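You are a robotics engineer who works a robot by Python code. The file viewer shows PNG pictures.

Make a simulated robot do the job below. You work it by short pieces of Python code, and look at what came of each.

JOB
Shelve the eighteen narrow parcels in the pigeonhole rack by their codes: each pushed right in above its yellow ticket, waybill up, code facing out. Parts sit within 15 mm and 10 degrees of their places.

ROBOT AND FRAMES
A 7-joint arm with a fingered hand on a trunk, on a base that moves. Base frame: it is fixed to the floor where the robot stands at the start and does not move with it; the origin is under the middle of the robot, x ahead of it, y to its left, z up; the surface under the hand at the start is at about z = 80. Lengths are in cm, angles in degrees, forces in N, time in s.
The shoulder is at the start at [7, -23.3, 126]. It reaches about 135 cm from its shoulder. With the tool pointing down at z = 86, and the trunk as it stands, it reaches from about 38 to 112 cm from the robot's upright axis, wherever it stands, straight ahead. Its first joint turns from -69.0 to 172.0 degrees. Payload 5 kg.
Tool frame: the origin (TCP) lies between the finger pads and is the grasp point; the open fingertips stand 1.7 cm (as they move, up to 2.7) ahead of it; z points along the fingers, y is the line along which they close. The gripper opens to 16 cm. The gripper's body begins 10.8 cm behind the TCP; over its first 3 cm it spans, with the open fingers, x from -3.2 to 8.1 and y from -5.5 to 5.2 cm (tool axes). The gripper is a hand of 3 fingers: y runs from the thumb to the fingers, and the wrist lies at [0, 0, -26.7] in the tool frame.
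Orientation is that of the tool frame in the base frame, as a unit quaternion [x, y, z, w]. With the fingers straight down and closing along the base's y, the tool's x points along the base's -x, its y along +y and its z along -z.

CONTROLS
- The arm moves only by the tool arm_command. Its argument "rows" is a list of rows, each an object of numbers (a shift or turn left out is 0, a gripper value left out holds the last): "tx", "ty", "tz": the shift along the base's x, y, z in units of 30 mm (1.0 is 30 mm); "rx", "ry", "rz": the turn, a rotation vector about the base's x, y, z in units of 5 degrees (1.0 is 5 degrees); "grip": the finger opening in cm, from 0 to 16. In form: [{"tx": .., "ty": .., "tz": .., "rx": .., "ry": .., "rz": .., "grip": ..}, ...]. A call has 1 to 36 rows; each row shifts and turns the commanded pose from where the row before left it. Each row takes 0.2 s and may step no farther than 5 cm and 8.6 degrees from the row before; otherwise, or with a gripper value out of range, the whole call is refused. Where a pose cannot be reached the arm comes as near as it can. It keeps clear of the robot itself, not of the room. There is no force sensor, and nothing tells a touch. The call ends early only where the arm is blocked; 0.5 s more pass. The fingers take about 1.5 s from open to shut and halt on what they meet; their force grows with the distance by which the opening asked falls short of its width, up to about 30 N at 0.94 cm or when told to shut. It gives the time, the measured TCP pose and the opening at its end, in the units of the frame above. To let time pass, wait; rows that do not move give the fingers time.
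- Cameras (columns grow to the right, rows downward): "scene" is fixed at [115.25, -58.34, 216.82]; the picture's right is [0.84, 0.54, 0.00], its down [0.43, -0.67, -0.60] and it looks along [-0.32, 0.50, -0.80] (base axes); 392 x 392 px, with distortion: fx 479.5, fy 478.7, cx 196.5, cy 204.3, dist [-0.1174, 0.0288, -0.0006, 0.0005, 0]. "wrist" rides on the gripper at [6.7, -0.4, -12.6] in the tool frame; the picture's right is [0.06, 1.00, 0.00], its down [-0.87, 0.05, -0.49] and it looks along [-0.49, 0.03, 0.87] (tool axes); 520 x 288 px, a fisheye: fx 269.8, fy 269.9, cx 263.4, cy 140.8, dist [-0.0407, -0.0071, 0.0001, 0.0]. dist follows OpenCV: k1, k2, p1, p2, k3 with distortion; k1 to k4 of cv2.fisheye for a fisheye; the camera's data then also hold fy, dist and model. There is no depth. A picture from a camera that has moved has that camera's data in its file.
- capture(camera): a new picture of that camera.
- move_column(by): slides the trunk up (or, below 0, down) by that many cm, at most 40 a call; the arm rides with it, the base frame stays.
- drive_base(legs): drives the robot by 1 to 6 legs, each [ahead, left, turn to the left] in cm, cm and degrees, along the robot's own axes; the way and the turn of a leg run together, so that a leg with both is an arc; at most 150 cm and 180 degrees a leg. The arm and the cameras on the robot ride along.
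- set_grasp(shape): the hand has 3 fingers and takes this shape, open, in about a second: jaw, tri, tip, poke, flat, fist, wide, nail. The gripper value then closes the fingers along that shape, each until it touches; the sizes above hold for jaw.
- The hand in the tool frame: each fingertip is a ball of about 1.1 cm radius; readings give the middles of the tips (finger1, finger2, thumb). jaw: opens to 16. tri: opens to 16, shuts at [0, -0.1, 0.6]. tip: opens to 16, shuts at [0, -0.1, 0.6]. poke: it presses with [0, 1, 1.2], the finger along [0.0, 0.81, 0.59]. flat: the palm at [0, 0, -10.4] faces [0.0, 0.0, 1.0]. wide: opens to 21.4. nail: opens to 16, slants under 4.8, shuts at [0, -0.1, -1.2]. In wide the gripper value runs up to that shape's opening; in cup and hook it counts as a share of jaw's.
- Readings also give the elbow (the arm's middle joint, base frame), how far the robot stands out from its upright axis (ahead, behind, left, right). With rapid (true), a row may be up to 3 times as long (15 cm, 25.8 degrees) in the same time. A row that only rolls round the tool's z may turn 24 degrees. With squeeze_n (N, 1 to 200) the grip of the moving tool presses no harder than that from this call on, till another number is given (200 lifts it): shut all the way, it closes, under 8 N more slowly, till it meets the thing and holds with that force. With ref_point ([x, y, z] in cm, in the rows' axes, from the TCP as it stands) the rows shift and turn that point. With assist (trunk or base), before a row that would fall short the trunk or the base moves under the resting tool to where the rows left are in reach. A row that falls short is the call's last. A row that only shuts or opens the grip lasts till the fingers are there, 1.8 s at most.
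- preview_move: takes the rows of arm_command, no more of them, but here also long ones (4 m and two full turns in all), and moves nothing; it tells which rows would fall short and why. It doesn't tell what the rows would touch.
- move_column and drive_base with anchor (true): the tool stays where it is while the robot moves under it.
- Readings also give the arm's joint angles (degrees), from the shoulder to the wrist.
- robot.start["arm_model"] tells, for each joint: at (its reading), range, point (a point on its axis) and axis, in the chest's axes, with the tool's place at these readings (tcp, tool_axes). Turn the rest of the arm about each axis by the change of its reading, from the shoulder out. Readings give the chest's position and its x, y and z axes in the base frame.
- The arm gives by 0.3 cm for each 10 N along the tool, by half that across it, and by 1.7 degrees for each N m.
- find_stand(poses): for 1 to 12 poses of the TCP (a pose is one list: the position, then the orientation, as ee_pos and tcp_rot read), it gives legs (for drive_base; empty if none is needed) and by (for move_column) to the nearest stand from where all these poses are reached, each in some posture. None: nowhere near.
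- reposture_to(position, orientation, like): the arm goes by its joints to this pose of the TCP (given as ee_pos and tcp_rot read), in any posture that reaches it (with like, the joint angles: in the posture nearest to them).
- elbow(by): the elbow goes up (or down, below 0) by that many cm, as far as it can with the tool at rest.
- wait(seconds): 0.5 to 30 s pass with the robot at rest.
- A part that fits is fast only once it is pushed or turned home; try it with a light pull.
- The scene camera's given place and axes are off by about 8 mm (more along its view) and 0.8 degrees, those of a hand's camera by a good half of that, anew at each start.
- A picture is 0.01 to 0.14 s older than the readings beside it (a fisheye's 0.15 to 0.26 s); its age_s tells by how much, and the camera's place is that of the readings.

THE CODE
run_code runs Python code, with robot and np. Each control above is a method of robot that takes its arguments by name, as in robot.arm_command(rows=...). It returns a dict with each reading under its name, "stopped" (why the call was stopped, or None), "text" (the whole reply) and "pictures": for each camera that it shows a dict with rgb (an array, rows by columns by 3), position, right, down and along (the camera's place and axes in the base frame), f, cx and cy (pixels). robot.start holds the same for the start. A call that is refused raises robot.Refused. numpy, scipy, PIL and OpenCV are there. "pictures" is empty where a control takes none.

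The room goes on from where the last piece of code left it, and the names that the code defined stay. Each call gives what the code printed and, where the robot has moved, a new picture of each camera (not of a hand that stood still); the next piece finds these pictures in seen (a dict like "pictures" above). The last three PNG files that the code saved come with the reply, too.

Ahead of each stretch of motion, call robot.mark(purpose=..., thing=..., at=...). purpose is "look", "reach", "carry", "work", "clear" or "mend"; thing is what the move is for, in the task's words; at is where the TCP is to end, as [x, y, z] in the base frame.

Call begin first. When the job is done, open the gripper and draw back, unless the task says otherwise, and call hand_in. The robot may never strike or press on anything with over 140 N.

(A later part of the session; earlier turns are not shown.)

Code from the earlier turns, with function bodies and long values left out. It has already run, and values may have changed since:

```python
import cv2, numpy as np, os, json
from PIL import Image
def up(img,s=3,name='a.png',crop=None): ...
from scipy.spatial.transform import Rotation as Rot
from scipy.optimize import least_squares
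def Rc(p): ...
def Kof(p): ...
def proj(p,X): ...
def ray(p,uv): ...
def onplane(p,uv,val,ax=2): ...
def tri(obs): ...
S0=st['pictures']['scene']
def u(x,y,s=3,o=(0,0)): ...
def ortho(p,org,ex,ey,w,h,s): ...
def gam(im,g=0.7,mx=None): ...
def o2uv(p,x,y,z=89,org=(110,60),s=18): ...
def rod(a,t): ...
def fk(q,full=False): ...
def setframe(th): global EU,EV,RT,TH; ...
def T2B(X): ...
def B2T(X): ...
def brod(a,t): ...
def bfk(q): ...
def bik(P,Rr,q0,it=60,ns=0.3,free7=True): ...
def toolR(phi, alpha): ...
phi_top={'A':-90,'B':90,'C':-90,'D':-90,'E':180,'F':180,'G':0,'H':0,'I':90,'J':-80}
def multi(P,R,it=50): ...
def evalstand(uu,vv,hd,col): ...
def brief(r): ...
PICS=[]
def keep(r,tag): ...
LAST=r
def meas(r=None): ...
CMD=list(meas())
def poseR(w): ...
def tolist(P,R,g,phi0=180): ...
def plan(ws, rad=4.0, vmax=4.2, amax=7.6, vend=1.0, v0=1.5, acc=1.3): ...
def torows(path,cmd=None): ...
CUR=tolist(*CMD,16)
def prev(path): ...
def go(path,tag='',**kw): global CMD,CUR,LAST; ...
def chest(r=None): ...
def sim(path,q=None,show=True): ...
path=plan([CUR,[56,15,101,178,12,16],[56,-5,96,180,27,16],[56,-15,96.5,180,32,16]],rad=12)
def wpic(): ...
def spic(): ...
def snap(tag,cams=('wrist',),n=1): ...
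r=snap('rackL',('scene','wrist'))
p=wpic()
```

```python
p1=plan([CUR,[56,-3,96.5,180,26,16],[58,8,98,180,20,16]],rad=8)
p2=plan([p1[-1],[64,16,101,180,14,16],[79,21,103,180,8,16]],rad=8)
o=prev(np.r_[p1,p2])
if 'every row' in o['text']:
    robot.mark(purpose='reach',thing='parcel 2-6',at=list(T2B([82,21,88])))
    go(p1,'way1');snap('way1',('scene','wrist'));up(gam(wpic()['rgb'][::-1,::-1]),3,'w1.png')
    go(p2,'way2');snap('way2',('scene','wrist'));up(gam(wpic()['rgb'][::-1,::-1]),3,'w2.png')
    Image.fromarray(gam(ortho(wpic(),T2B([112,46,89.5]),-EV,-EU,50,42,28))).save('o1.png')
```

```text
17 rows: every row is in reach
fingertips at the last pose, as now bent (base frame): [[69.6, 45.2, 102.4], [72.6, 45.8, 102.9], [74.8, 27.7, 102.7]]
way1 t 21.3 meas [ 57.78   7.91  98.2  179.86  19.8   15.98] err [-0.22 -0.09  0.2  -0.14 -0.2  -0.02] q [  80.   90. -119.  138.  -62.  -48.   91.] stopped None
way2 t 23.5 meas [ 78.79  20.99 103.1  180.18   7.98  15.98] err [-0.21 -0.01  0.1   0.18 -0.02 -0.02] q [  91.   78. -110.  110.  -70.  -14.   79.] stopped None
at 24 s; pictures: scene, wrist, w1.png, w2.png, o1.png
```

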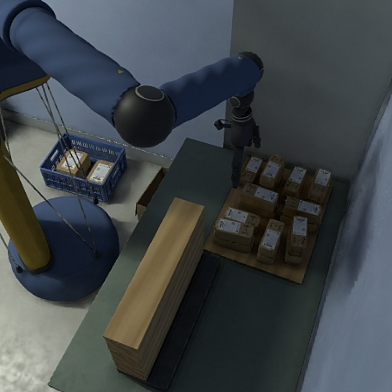

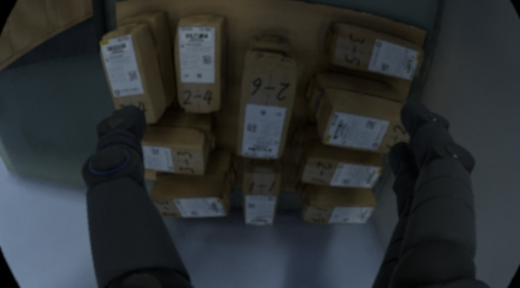

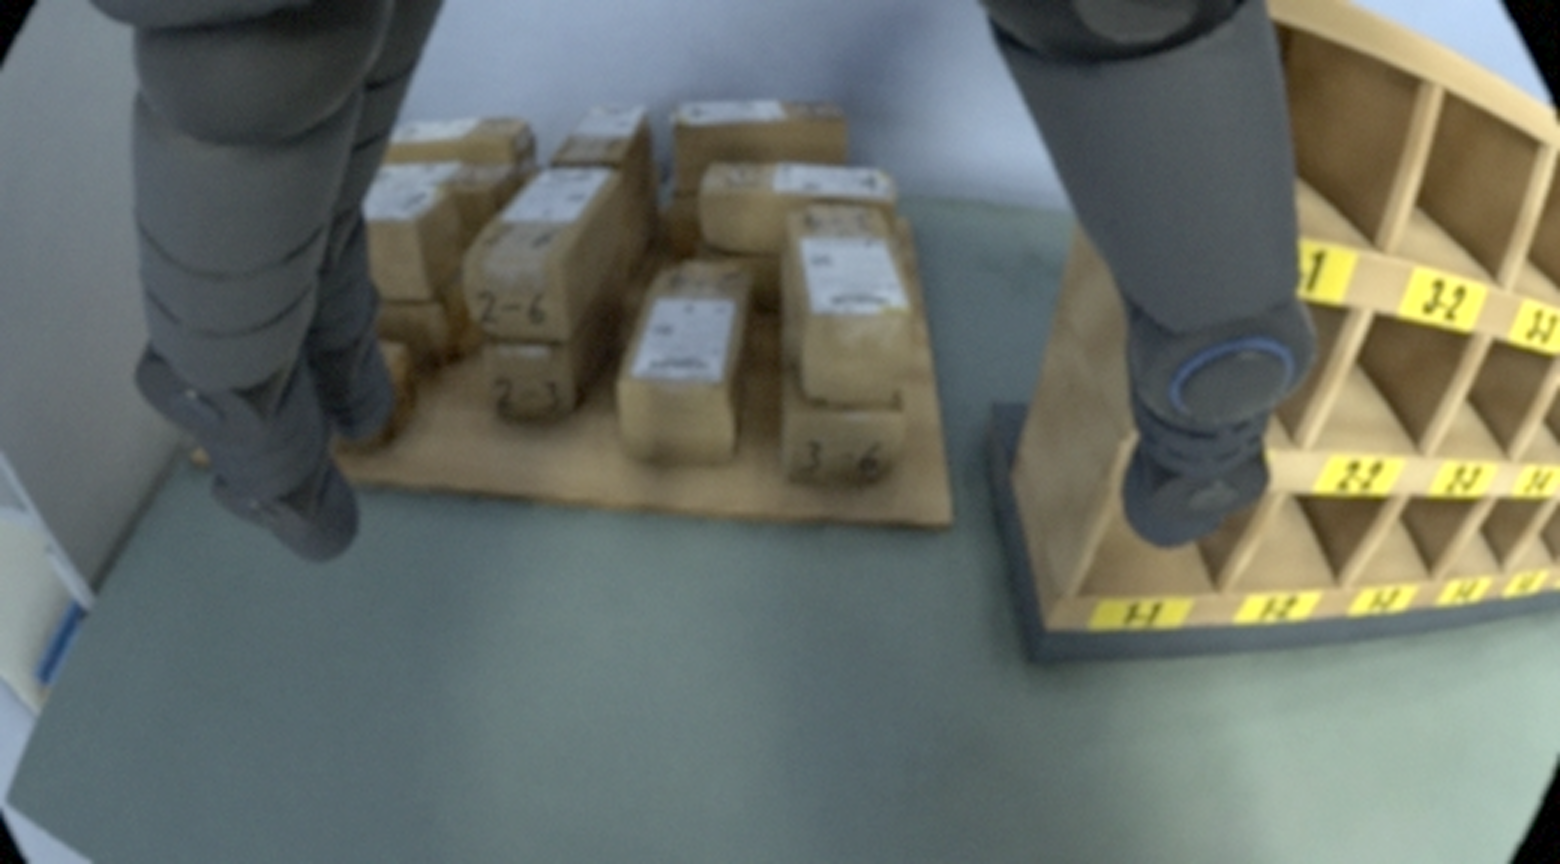

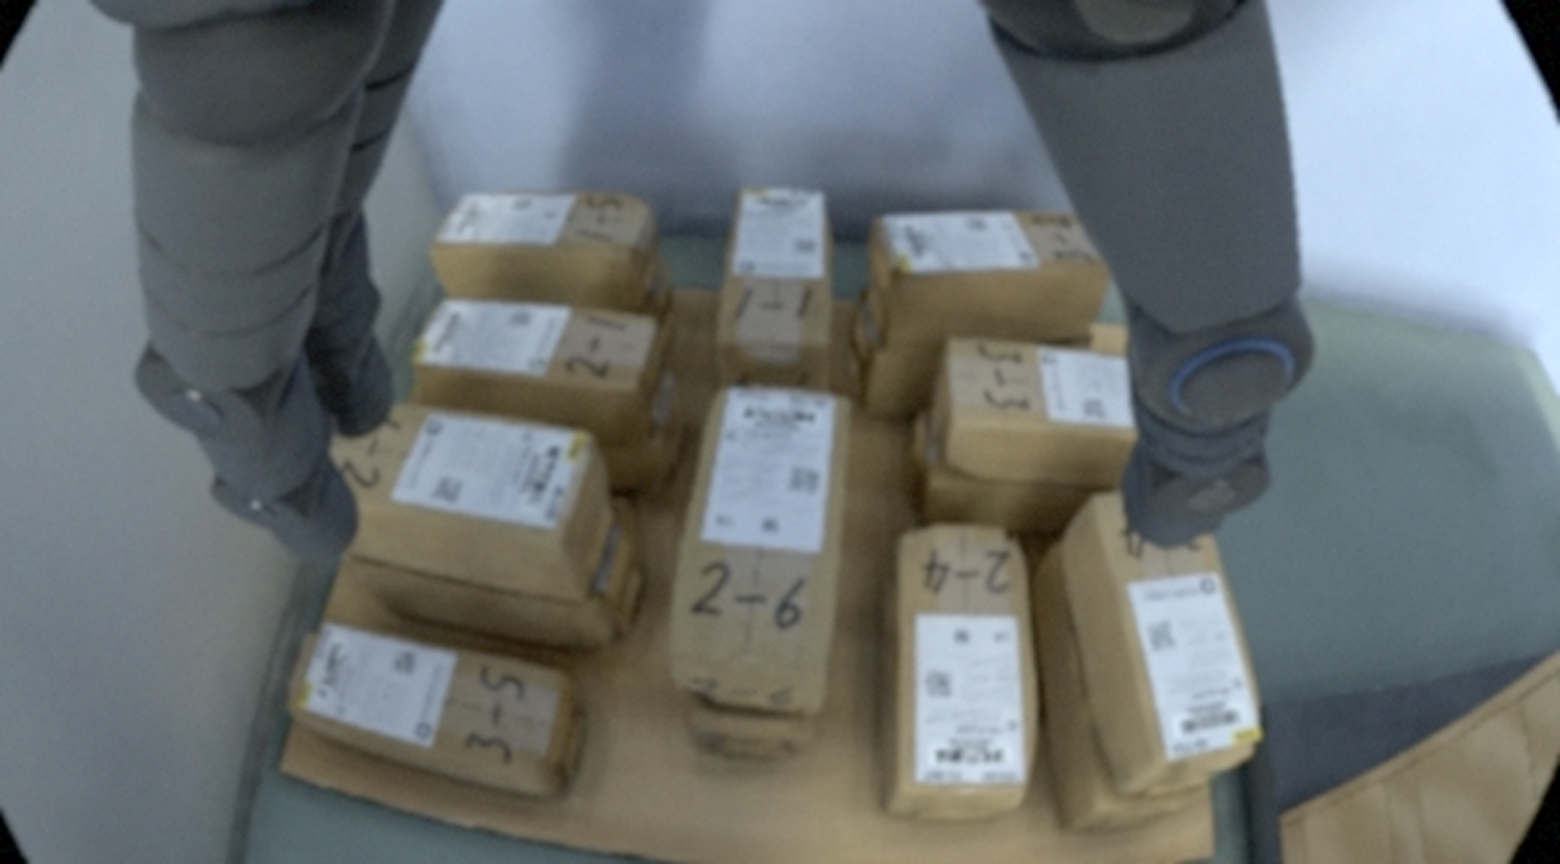

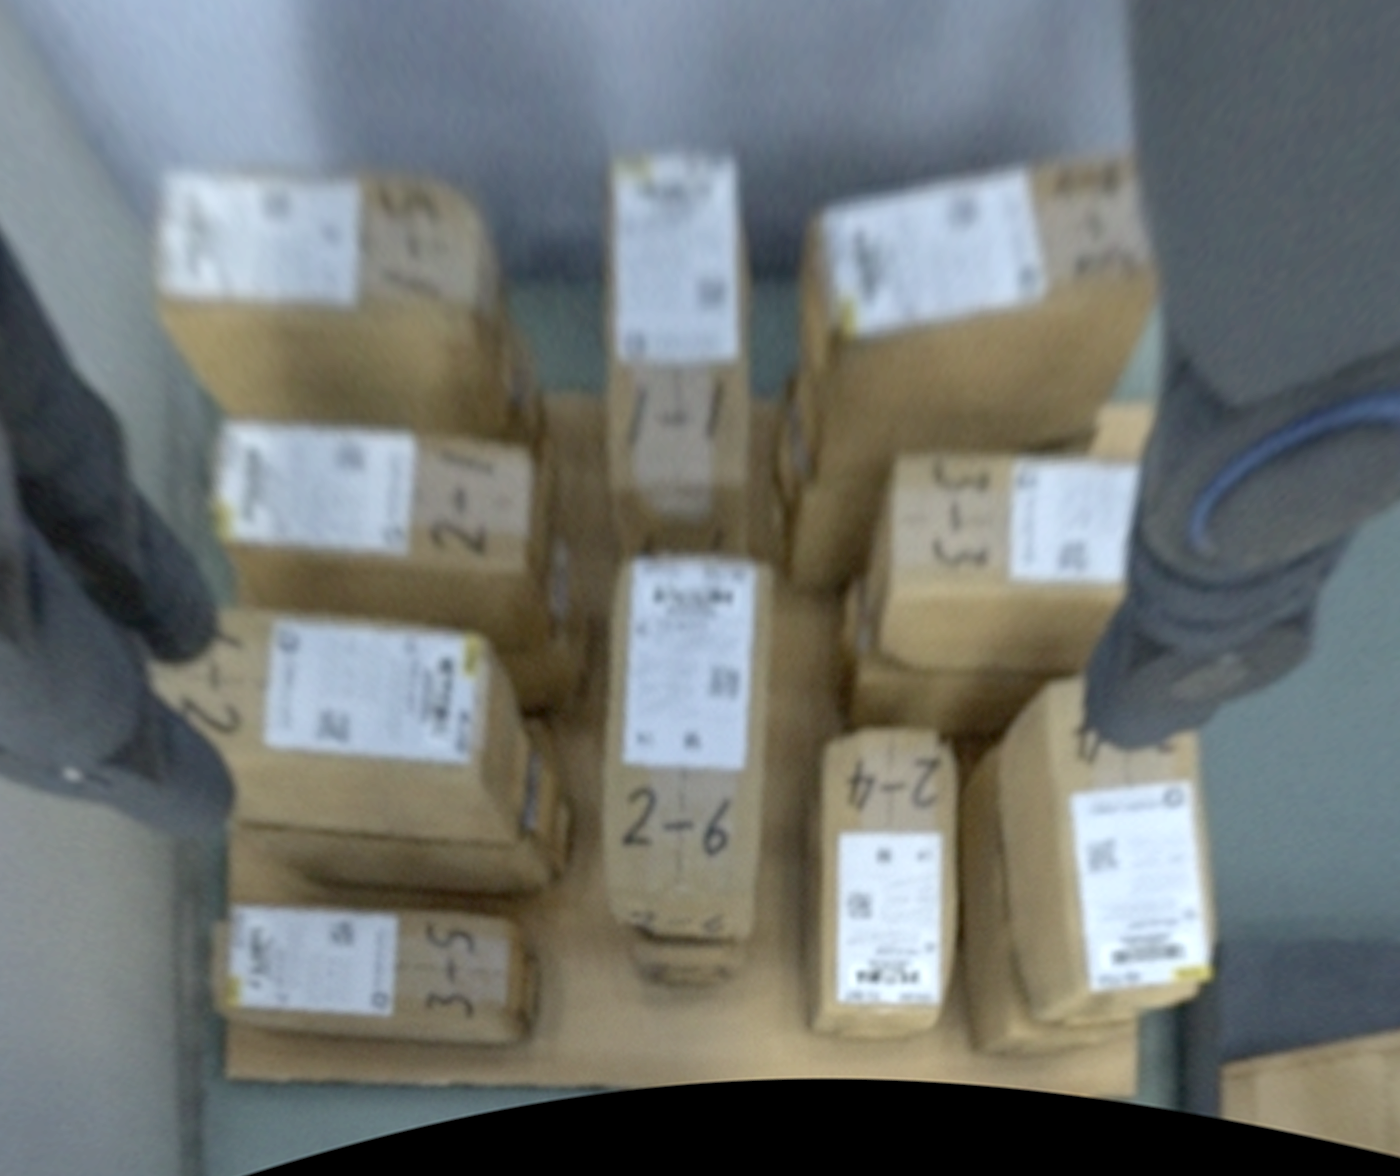

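```python
def getp(tag,cam='wrist'): return [p for p in PICS if p['tag']==tag and p['cam']==cam][-1]
CORR={'wrist':np.zeros(6),'scene':np.zeros(6)}
def cor(p,c=None):
    c=CORR[p['cam']] if c is None else c
    R=Rc(p);q=dict(p);q['position']=p['position']+R.T@c[:3]
    R2=Rot.from_rotvec(np.radians(c[3:6])).as_matrix()@R
    q['right'],q['down'],q['along']=R2;return q
def wf(x,y,s=3): return np.array([519-((x+.5)/s-.5),287-((y+.5)/s-.5)])
Pw2,Pw1,Prl,Pst=getp('way2'),getp('way1'),getp('rackL'),getp('stand');Ps=getp('way1','scene')
c2={'A':[(232,904),(397,912),(390,1017),(228,1007)],'B':[(273,618),(482,635),(470,763),(265,745)],'C':[(222,422),(415,433),(408,555),(216,540)],'D':[(165,172),(362,182),(356,305),(160,297)],'E':[(633,558),(757,561),(745,768),(624,765)],'F':[(615,156),(735,155),(738,361),(617,364)],'G':[(838,832),(942,834),(939,1003),(836,1003)],'H':[(1072,793),(1190,784),(1212,980),(1090,990)],'I':[(1013,461),None,None,(1010,580)],'J':[(823,210),(1025,170),(1046,295),(845,337)]}
cs={'A':[(150,676),(272,658),(280,733),(156,750)],'B':[(124,553),(252,541),(260,623),(132,638)],'C':[(72,397),(200,385),(208,462),(80,475)],'D':[(5,255),(132,240),(142,317),(14,335)],'E':[(340,460),(425,450),(442,588),(358,597)],'F':[(287,200),(368,187),(393,320),(313,333)],'G':[(572,543),(648,533),(668,658),(592,668)],'H':[(660,543),(735,527),(768,655),(692,673)],'I':[(594,320),(724,301),(733,381),(603,400)],'J':[(413,235),(535,188),(562,260),(441,308)]}
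c1={'G':[(665,299),(739,301),(720,381),(632,377)],'H':[(800,237),(884,238),(908,311),(812,312)],'E':[(543,169),(617,169),(578,223),(496,221)],'I':[(776,165),(877,169),(890,196),(773,193)]}
obs=[]
for k in c2:
    for i in range(4):
        if c2[k][i]: obs.append((Pw2,(k,i),proj(Pw2,T2B([112-c2[k][i][1]/28,46-c2[k][i][0]/28,89.5]))[0]))
        obs.append((Ps,(k,i),o2uv(S0,*cs[k][i])))
        if k in c1: obs.append((Pw1,(k,i),wf(*c1[k][i])))
tk_rl={(3,1):(267,255),(3,2):(435,255),(3,5):(935,254),(3,6):(1100,253),(2,1):(267,439),(2,2):(435,438),(2,3):(602,437),(2,5):(935,436),(2,6):(1100,435),(1,1):(268,623),(1,2):(436,622),(1,3):(603,621),(1,4):(770,620),(1,5):(935,619),(1,6):(1100,617)}
tk_w1={(3,2):(1443,299),(2,2):(1356,474),(2,3):(1460,479),(2,4):(1535,484),(1,1):(1142,613),(1,2):(1283,607),(1,3):(1383,600),(1,4):(1463,592),(1,5):(1522,583)}
tobs=[(Prl,k,proj(Prl,T2B([64,3-v[0]/25,110-v[1]/25]))[0]) for k,v in tk_rl.items()]+[(Pw1,k,wf(*v)) for k,v in tk_w1.items()]
ids=sorted(set(o[1] for o in obs))
X0=np.array([tri([(o[0],o[2]) for o in obs if o[1]==i])[0] for i in ids])
def tick(rk,row,col,dv=0,dz=0,du=0):
    a=np.radians(rk[3]);s=-(col-3.5)*rk[4]+dv
    return T2B(np.stack(np.broadcast_arrays(rk[0]-np.sin(a)*s+np.cos(a)*du,rk[1]+np.cos(a)*s+np.sin(a)*du,rk[2]+(row-1)*rk[5]+dz),-1))
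def resid(x):
    cw,cs_,rk=x[:6],x[6:12],x[12:18];X=x[18:].reshape(-1,3);out=[cw/.45,cs_/.8]
    cp={id(p):cor(p,cw if p['cam']=='wrist' else cs_) for p in (Pw2,Pw1,Prl,Ps)}
    for p,i,uv in obs: out.append((proj(cp[id(p)],X[ids.index(i)])[0]-uv)/.5)
    for p,k,uv in tobs: out.append((proj(cp[id(p)],tick(rk,*k))[0]-uv)/.4)
    return np.concatenate(out)
x0=np.r_[np.zeros(12),[66,-25,83,0,7.4,8.1],X0.ravel()]
s=least_squares(resid,x0,loss='soft_l1');x=s.x
sd=np.sqrt(np.diag(np.linalg.inv(s.jac.T@s.jac)))
print('wrist',x[:6],sd[:6],'\nscene',x[6:12],sd[6:12],'\nrack',x[12:18],sd[12:18],'rms',np.sqrt(np.mean(s.fun**2)))
CORR['wrist']=x[:6].copy();CORR['scene']=x[6:12].copy();RK=x[12:18].copy()
XW=B2T(x[18:].reshape(-1,3)).reshape(10,4,3)
for k,c in zip('ABCDEFGHIJ',XW): print(k,c.mean(0),c[:,2],np.linalg.norm(c-np.roll(c,1,0),axis=1))
```

```text
wrist [-0.21 -0.38 -0.78 -0.04  0.01 -0.08] [0.48 0.45 0.21 0.15 0.14 0.1 ] 
scene [-0.02 -0.44  0.79  0.   -0.24  0.86] [0.69 0.75 0.86 0.26 0.27 0.27] 
rack [ 65.02 -25.51  83.5    0.29   7.29   7.99] [0.32 0.48 0.36 0.19 0.03 0.04] rms 0.8290802415772273
A [78.55 37.73 84.41] [84.65 84.55 84.18 84.28] [4.39 7.08 4.5  7.06]
B [86.02 32.03 90.74] [90.55 90.73 90.81 90.89] [4.63 7.36 4.48 7.03]
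C [95.03 35.19 88.63] [88.56 88.83 88.62 88.5 ] [4.38 7.41 4.36 7.32]
D [103.56  36.83  89.22] [89.21 89.34 89.21 89.13] [4.47 7.3  4.32 7.27]
E [87.4  21.09 90.06] [90.12 90.05 89.94 90.15] [7.39 4.48 7.32 4.37]
F [102.14  21.57  89.73] [89.68 89.73 89.81 89.7 ] [7.5  4.35 7.48 4.37]
G [80.04 12.84 85.33] [85.26 85.4  85.37 85.3 ] [7.24 4.37 7.13 4.3 ]
H [79.63  4.89 89.69] [89.62 89.68 89.83 89.65] [7.18 4.26 7.16 4.25]
I [93.65  5.67 88.64] [88.57 88.74 88.77 88.46] [4.38 6.58 4.38 7.06]
J [101.15  12.6   90.66] [90.68 90.72 90.65 90.59] [4.34 7.09 4.27 7.08]
at 24 s; pictures: none, as the robot has not moved
```

```python
def toolpose(p): return p['ee'],Rot.from_quat(p['q']/np.linalg.norm(p['q'])).as_matrix()
def vcam(p,target,span,N=700,upv=(0,0,1)):
    # virtual pinhole view of picture p centred on target (base frame); span = cm across at the target
    pc=cor(p);a=np.array(target,float)-pc['position'];dist=np.linalg.norm(a);a/=dist
    rgt=np.cross(a,upv);rgt/=np.linalg.norm(rgt);dn=np.cross(a,rgt);f=N*dist/span
    V=dict(position=pc['position'],right=rgt,down=dn,along=a,f=f,fy=f,cx=(N-1)/2,cy=(N-1)/2,dist=np.zeros(5),model='radial')
    xx,yy=np.meshgrid((np.arange(N)-V['cx'])/f,(np.arange(N)-V['cy'])/f)
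    X=pc['position']+(a+xx[...,None]*rgt+yy[...,None]*dn)*dist
    uv=proj(pc,X.reshape(-1,3)).reshape(N,N,2).astype(np.float32)
    im=cv2.remap(p['rgb'].astype(np.float32),uv[...,0],uv[...,1],cv2.INTER_CUBIC)
    V['rgb']=gam(im,0.8);return V
def line3(V,a,b,col=(255,0,0),dash=True,n=24):
    pts=proj(V,np.linspace(a,b,n))
    for i in range(0,n-1,2 if dash else 1): cv2.line(V['rgb'],tuple(np.round(pts[i]*16).astype(int)),tuple(np.round(pts[i+1]*16).astype(int)),col,1,cv2.LINE_AA,4)
def ball(V,c,r,col=(0,255,0)):
    a=c-V['position'];a/=np.linalg.norm(a);e1=np.cross(a,[.3,.2,1]);e1/=np.linalg.norm(e1);e2=np.cross(a,e1)
    t=np.linspace(0,2*np.pi,40);pts=proj(V,c+r*(np.cos(t)[:,None]*e1+np.sin(t)[:,None]*e2))
    for q_ in pts: cv2.circle(V['rgb'],tuple(np.round(q_).astype(int)),1,col,-1)
def corners(b):
    u_,v_,ph,L,W,zb,zt=b;c=np.array([np.cos(np.radians(ph)),np.sin(np.radians(ph)),0]);n=np.array([-c[1],c[0],0])
    return np.array([T2B(np.array([u_,v_,z])+i*L/2*c+j*W/2*n) for z in (zt,zb) for i,j in ((1,1),(1,-1),(-1,-1),(-1,1))])
EDG=[(0,1),(1,2),(2,3),(3,0),(4,5),(5,6),(6,7),(7,4),(0,4),(1,5),(2,6),(3,7)]
FAC={'top':(0,1,2,3),'code':(0,1,5,4),'s1':(1,2,6,5),'nose':(2,3,7,6),'s2':(3,0,4,7),'bot':(4,5,6,7)}
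def drawC(V,C,col=(255,0,0)):
    ce=C.mean(0);vis=[f for f in FAC.values() if (C[list(f)].mean(0)-ce)@(V['position']-C[list(f)].mean(0))>0]
    for i,j in EDG:
        if any(i in f and j in f for f in vis): line3(V,C[i],C[j],col)
def drawbox(V,b,col=(255,0,0)): drawC(V,corners(b),col)
def sheet(Vs,name,cols=None):
    ims=[V['rgb'] if isinstance(V,dict) else V for V in Vs];cols=cols or len(ims)
    while len(ims)%cols: ims.append(np.zeros_like(ims[0]))
    Image.fromarray(np.vstack([np.hstack(ims[i:i+cols]) for i in range(0,len(ims),cols)])).save(name)
CORR['wrist'][:3]=[-.62,.15,-.78]
P,R=toolpose(Prl);Vs=[]
for tp in Prl['tips']:
    V=vcam(Prl,P+R@tp,7,500,upv=-R[:,2])
    for t2 in Prl['tips']: ball(V,P+R@t2,1.1)
    Vs.append(V)
sheet(Vs,'a.png')
```

```text
at 24 s; pictures: a.png
```

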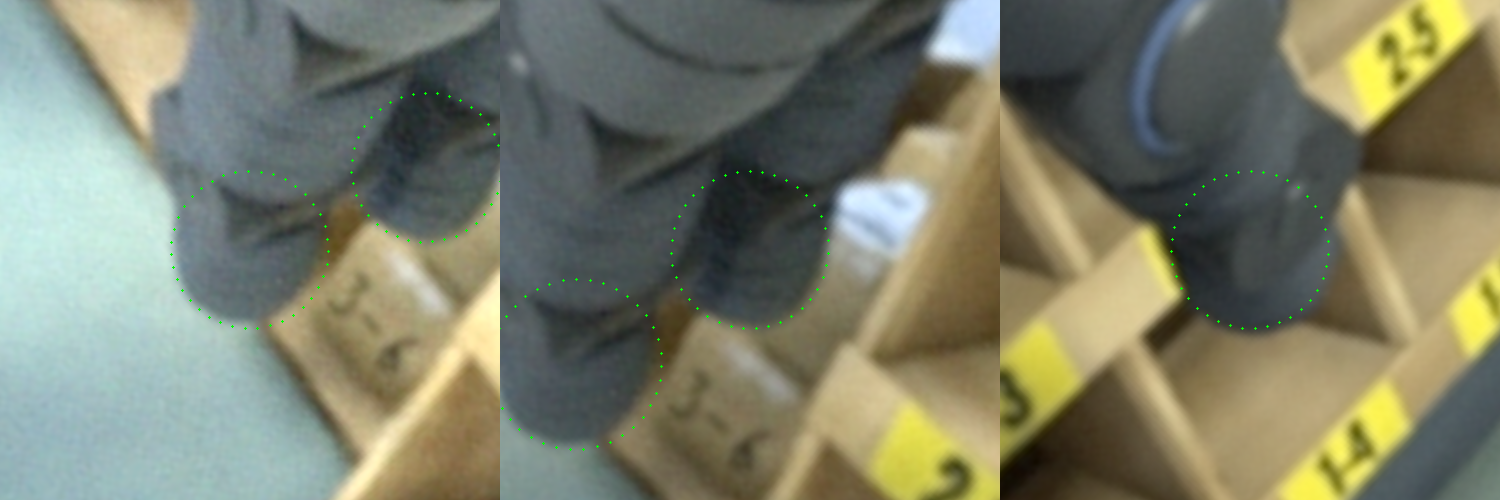

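```python
def v2uv(V,p,xy):
    return proj(cor(p),V['position']+ray(V,xy)[0]*20)[0]
tipobs=[(np.array(t),v2uv(V,Prl,xy)) for t,V,xy in zip([[1.5,9.05,.6],[-1.5,9.05,.6],[0,-9.2,.5]],Vs,[(248,245),(249,248),(256,253)])]
Prl_P,Prl_R=toolpose(Prl)
def resid2(x):
    pc=cor(Prl,x[:6])
    return np.r_[resid(x),np.concatenate([(proj(pc,Prl_P+Prl_R@t)[0]-uv)/1.2 for t,uv in tipobs])]
s=least_squares(resid2,x,loss='soft_l1');x=s.x
sd=np.sqrt(np.diag(np.linalg.inv(s.jac.T@s.jac)))
print('wrist',x[:6],sd[:6],'\nscene',x[6:12],sd[6:12],'\nrack',x[12:18],sd[12:18],'rms',np.sqrt(np.mean(s.fun**2)),s.fun[-6:])
CORR['wrist']=x[:6].copy();CORR['scene']=x[6:12].copy();RK=x[12:18].copy()
XW=B2T(x[18:].reshape(-1,3)).reshape(10,4,3)
BOX={}
for k,c in zip('ABCDEFGHIJ',XW):
    e=[c[1]-c[0],c[2]-c[3]] if np.linalg.norm(c[1]-c[0])>6 else [c[3]-c[0],c[2]-c[1]]
    d=e[0]+e[1];ph=np.degrees(np.arctan2(d[1],d[0]))
    ph=(ph-phi_top[k]+90)%180-90+phi_top[k]
    cc=c.mean(0)[:2]+2.1*np.array([np.cos(np.radians(ph)),np.sin(np.radians(ph))]);zt=c[:,2].mean()
    BOX[k]=np.array([*cc,ph,12,5.0,80.3 if k in 'AG' else (80.3+zt)/2,zt]);print(k,BOX[k])
print('board',B2T(tri([(cor(Pw1),wf(951,521)),(cor(Ps),u(610,748))])[0]),B2T(tri([(cor(Pw2),wf(281,768)),(cor(Pst),np.array([(1560-533+.5)/3-.5,(864-470+.5)/3-.5]))])[0]))
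def show(k,pics,name,span=17,N=700,cols=None,others=()):
    b=BOX[k];Vs=[]
    for p in pics:
        V=vcam(p,T2B([b[0],b[1],(b[5]+b[6])/2]),span,N,upv=(0,0,1))
        drawbox(V,b)
        for o in others: drawbox(V,BOX[o],(0,255,255))
        Vs.append(V)
    if name: sheet(Vs,name,cols)
    return Vs
sheet(show('E',[Pw2,Pw1,Ps],None,N=520)+show('G',[Pw2,Pw1,Ps],None,N=520),'a.png',3)
sheet(show('A',[Pw2,Pst,Ps],None,N=520)+show('B',[Pw2,Pst,Ps],None,N=520),'b.png',3)
```

```text
wrist [-0.57  0.18 -0.77 -0.1   0.02 -0.06] [0.07 0.06 0.09 0.14 0.12 0.07] 
scene [ 0.02 -0.36  0.58  0.04 -0.34  0.88] [0.68 0.69 0.68 0.24 0.25 0.25] 
rack [ 65.41 -25.9   83.88   0.31   7.32   8.03] [0.13 0.07 0.09 0.14 0.02 0.03] rms 0.8454756352224492 [ 0.13 -0.06 -0.32 -0.31  0.07  0.87]
A [ 78.9   35.32 -93.07  12.     5.    80.3   84.68]
B [86.65 33.78 84.74 12.    5.   85.68 91.07]
C [ 95.26  32.75 -95.46  12.     5.    84.63  88.95]
D [103.83  34.38 -93.88  12.     5.    84.92  89.55]
E [ 85.73  20.87 176.87  12.     5.    85.36  90.42]
F [100.45  21.21 180.6   12.     5.    85.18  90.07]
G [82.58 12.46 -1.2  12.    5.   80.3  85.68]
H [82.17  4.73  4.98 12.    5.   85.17 90.04]
I [94.18  7.43 86.69 12.    5.   84.65 89.  ]
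J [101.94  10.21 -79.34  12.     5.    85.65  91.01]
board [73.92 -1.06 80.11] [74.52 43.56 81.16]
at 24 s; pictures: a.png, b.png
```

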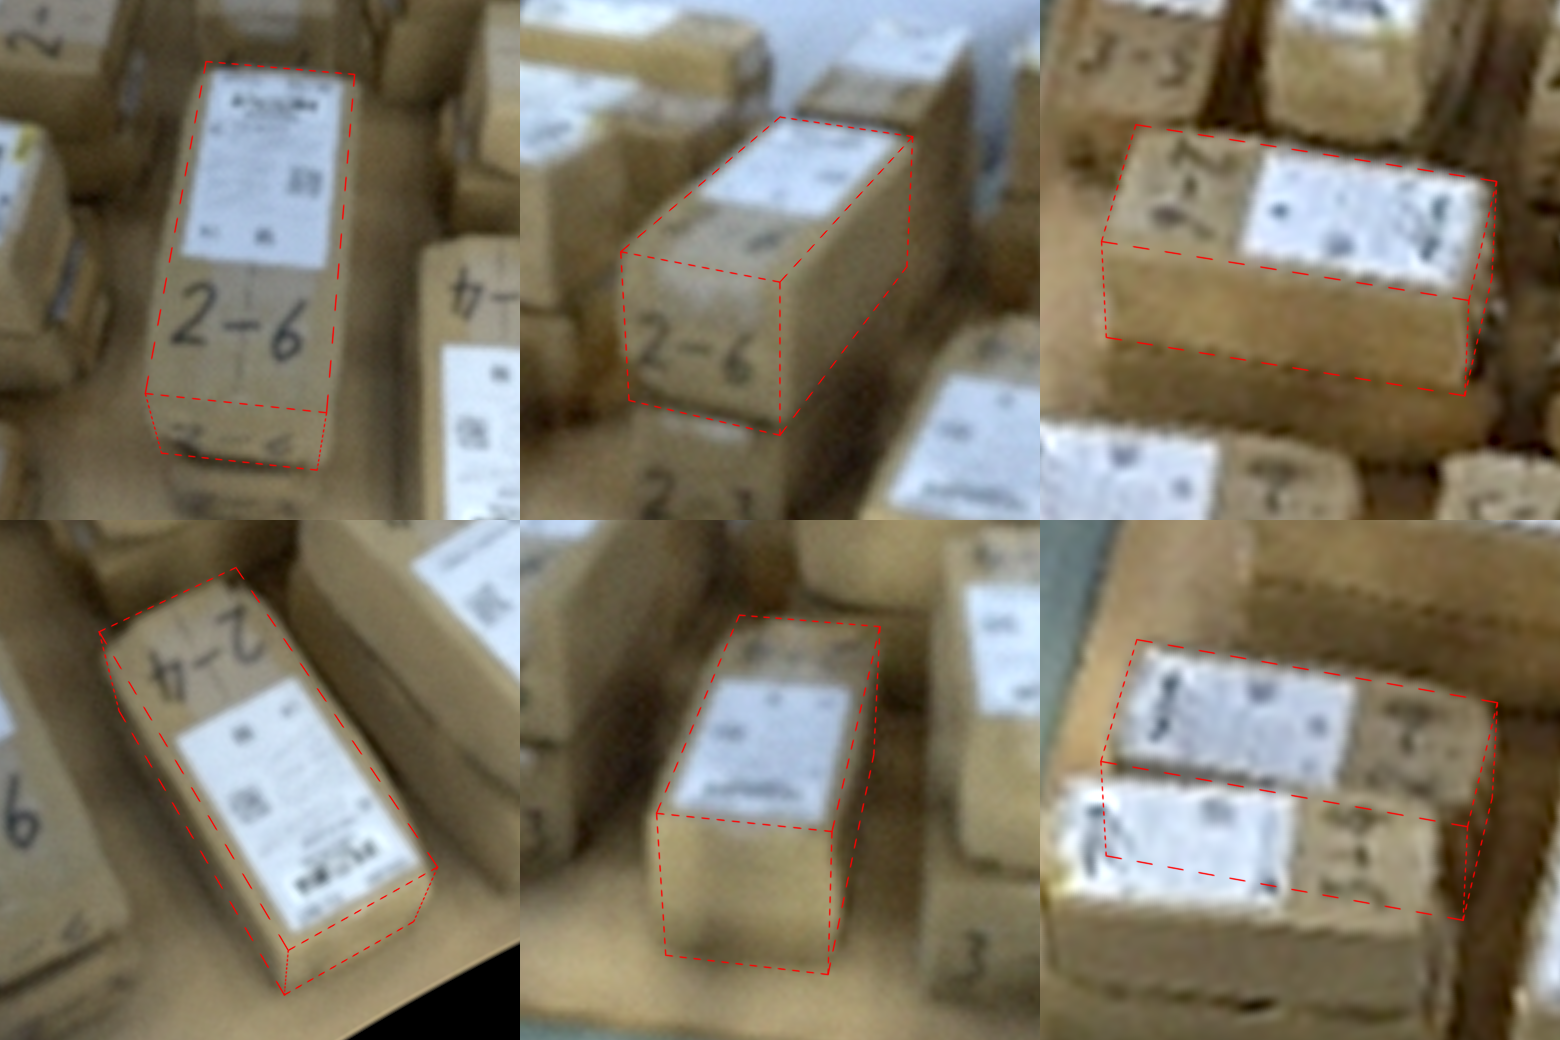

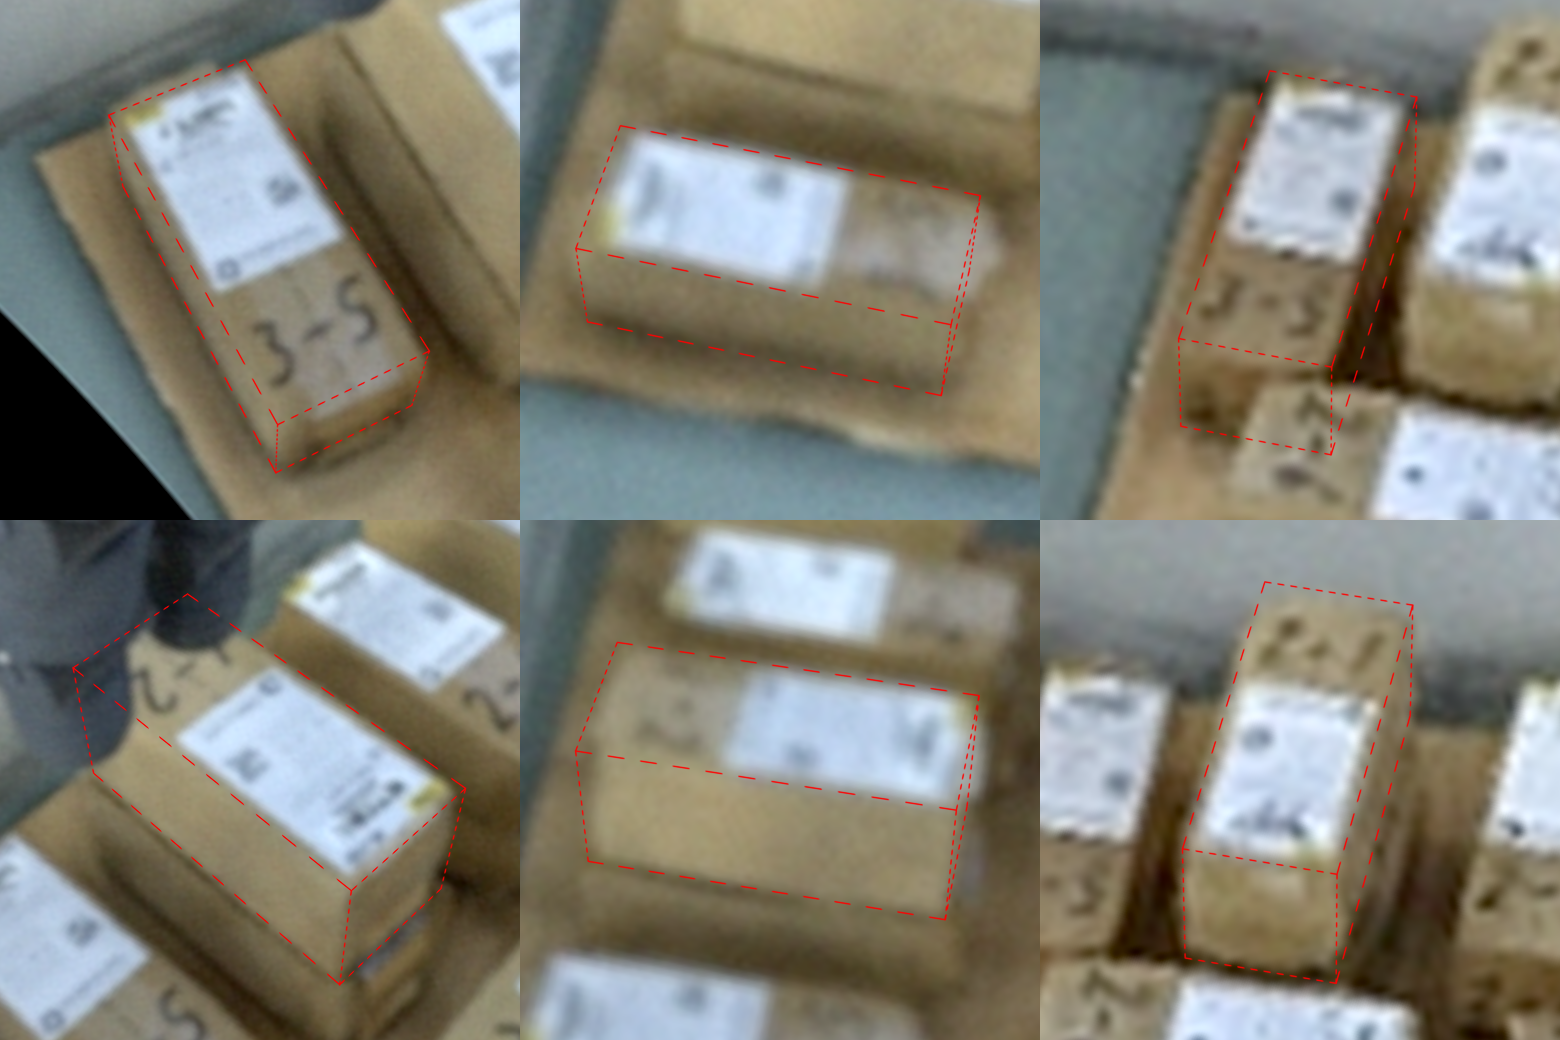

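```python
HW=6.75;RAIL=1.95;DEP=8.7
def drawhole(V,row,col,c=(255,0,0),back=True):
    F=[tick(RK,row,col,dv,dz,du) for du in (0,DEP) for dv,dz in ((HW/2,RAIL/2),(-HW/2,RAIL/2),(-HW/2,RK[5]-RAIL/2),(HW/2,RK[5]-RAIL/2))]
    for i,j in ([(0,1),(1,2),(2,3),(3,0)]+([(0,4),(1,5),(4,5),(4,7),(5,6)] if back else [])): line3(V,F[i],F[j],c)
Vs=[]
for rc in ((2,2),(2,3),(1,2),(2,1)):
    V=vcam(Prl,tick(RK,*rc,0,4),12,700);drawhole(V,*rc);Vs.append(V)
sheet(Vs,'a.png',2)
V=vcam(Pw1,tick(RK,2,1,0,0,3),34,900)
for r_ in (1,2,3):
    for c_ in (1,2,3): drawhole(V,r_,c_,back=False)
for du in (9,): line3(V,tick(RK,1,1,3.95,-1,du),tick(RK,3,1,3.95,8,du),(0,255,0))
V2=vcam(Ps,tick(RK,3,3.5,0,8,4),60,900,upv=EU)
F=[tick(RK,3,3.5,dv,8,du) for dv,du in ((22.25,0),(22.25,9.1),(-22.25,9.1),(-22.25,0))]
for i in range(4): line3(V2,F[i],F[(i+1)%4])
sheet([V,V2],'b.png')
```

```text
at 24 s; pictures: a.png, b.png
```

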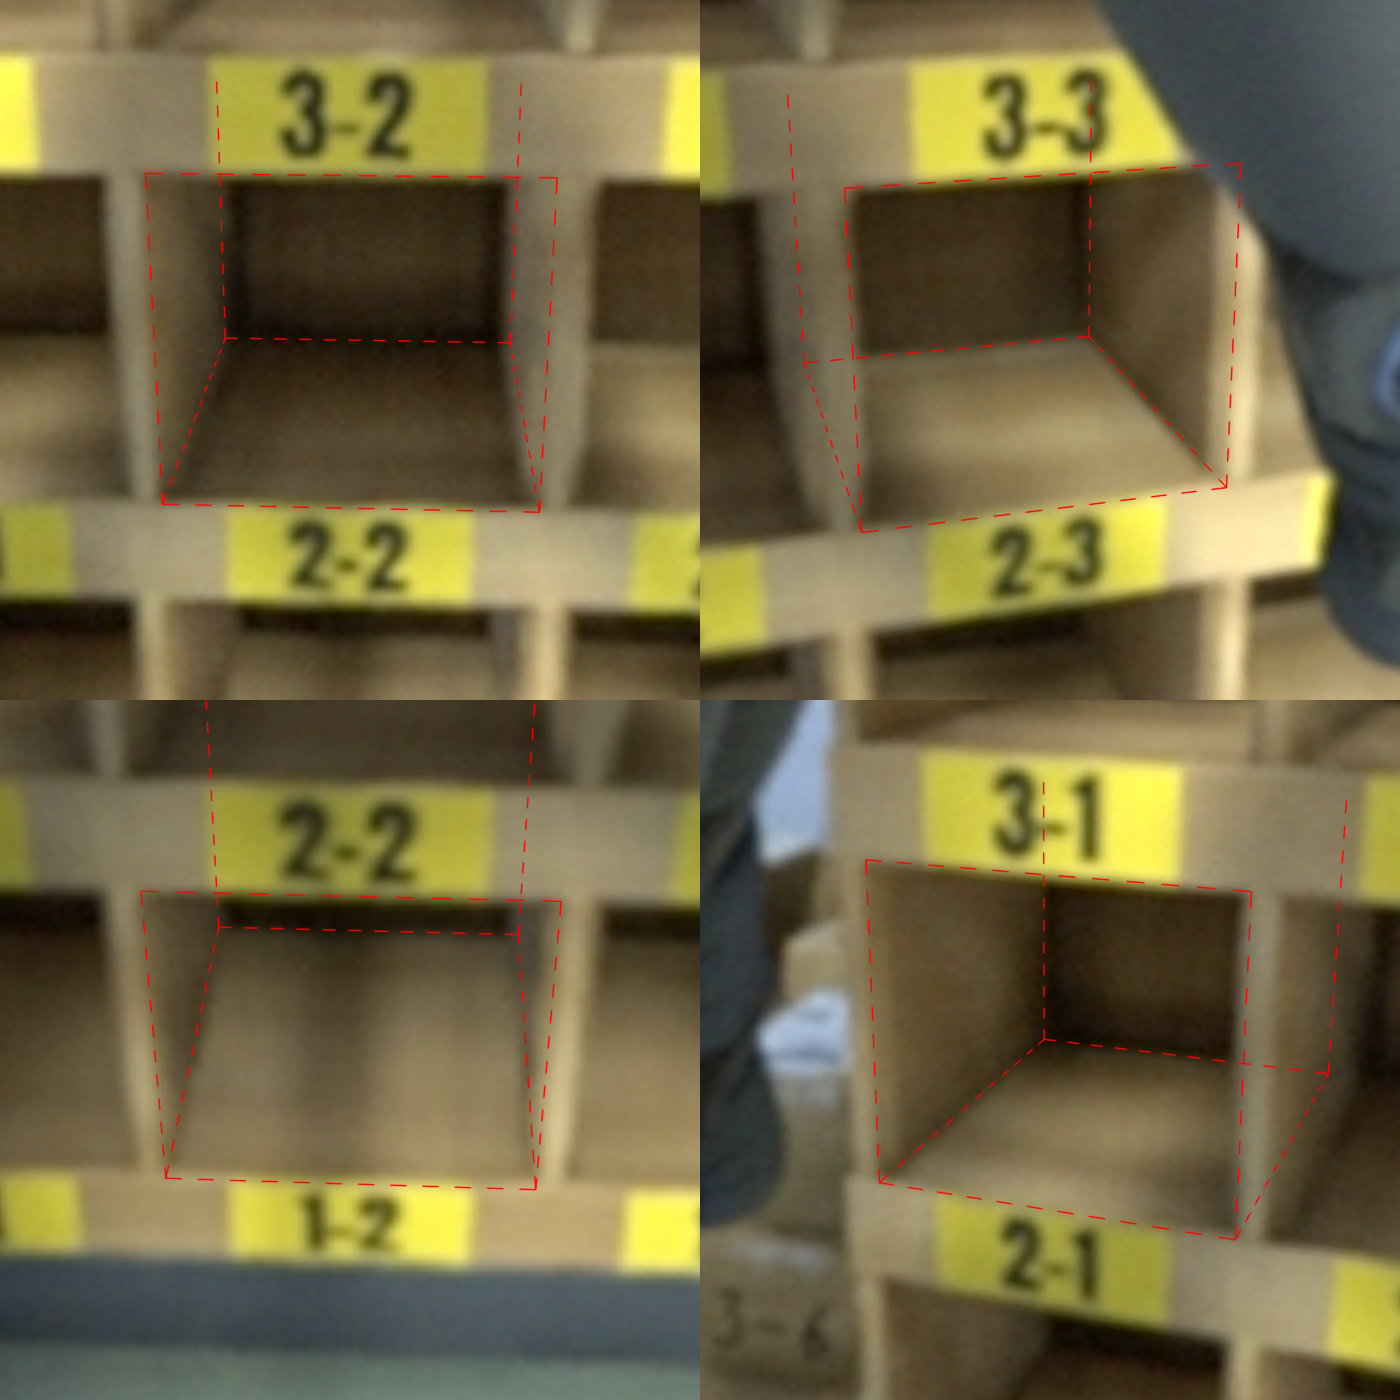

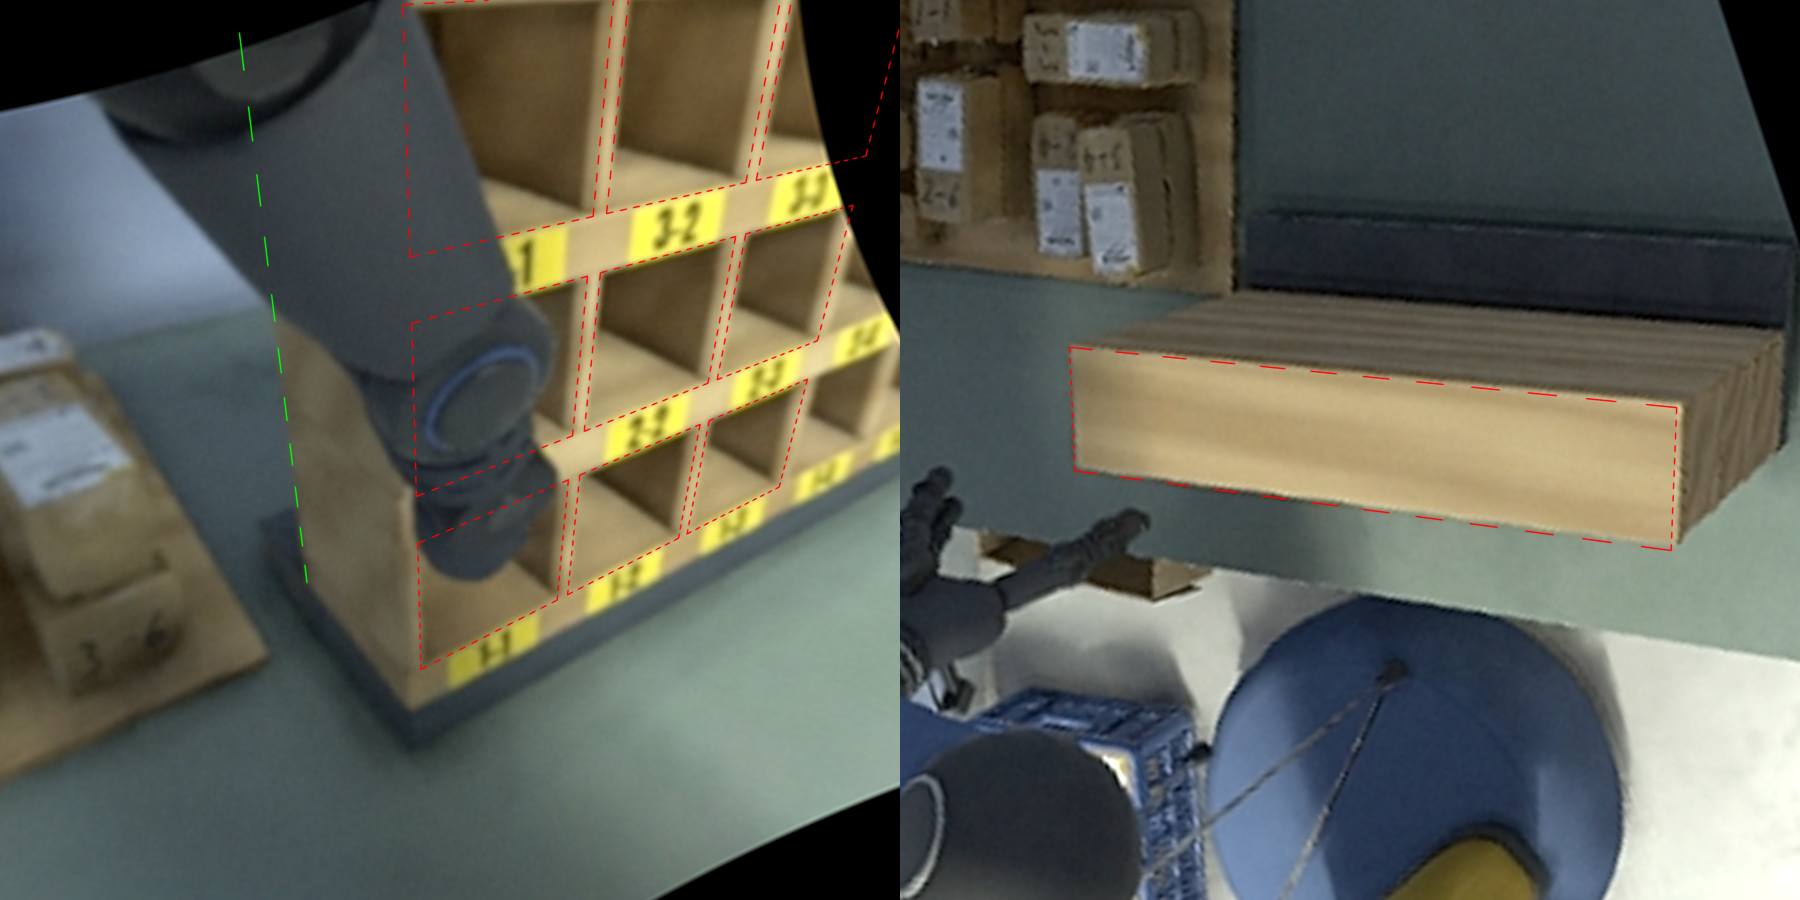

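```python
HW=6.7;RAIL=2.0;DEP=8.6
def cdir(ph): return np.array([np.cos(np.radians(ph)),np.sin(np.radians(ph)),0])
def ndir(ph): return np.array([-np.sin(np.radians(ph)),np.cos(np.radians(ph)),0])
def gpose(b,al,g,edge=0.9,low=1.35,dz=0,lat=0):
    a=np.radians(al);back=edge+1.5*np.cos(a)-.6*np.sin(a);h=low+.6*np.cos(a)+1.5*np.sin(a)
    p=np.array([b[0],b[1],b[5]+h+dz])+(b[3]/2-back)*cdir(b[2])+lat*ndir(b[2])
    return np.array([*p,b[2],al,g])
def sync():
    global CMD,CUR
    CMD=list(meas());CUR=np.r_[tolist(*CMD,CUR[5],CUR[3])]
def run(path,tag,purpose,thing,pics=('wrist',),resync=True,check=True,**kw):
    if check:
        rows,_=torows(path)
        if len(rows)<=36:
            o=robot.preview_move(rows=rows)
            if 'every row' not in o['text']: print(o['text']);raise RuntimeError('not in reach')
    robot.mark(purpose=purpose,thing=thing,at=[float(a) for a in T2B(path[-1][:3])])
    r=go(path,tag,**kw)
    if resync: sync()
    if pics: snap(tag,pics)
    return r
sync()
g=gpose(BOX['E'],35,7.5,dz=6);print(g)
run(plan([CUR,g]),'preE','reach','parcel 2-6',pics=('scene','wrist'))
print(LAST['fingertips'])
p=wpic();up(gam(p['rgb'][::-1,::-1]),3,'w.png')
V=show('E',[p],None,N=800)[0]
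P,R=toolpose(p);V2=vcam(spic(),P-R[:,2]*8,40,800)
sheet([V,V2],'a.png')
```

```text
[ 81.52  21.1   94.06 176.87  35.     7.5 ]
preE t 25.2 meas [ 81.65  21.05  94.23 176.72  34.76   8.77] err [ 0.13 -0.05  0.17 -0.15 -0.24  1.27] q [  80.   72. -117.  112.  -55.  -50.   86.] stopped None
[[1.42, 5.13, 0.64], [-1.52, 5.12, 0.56], [-0.06, -5.64, 0.51]]
at 25 s; pictures: scene, wrist, w.png, a.png
```

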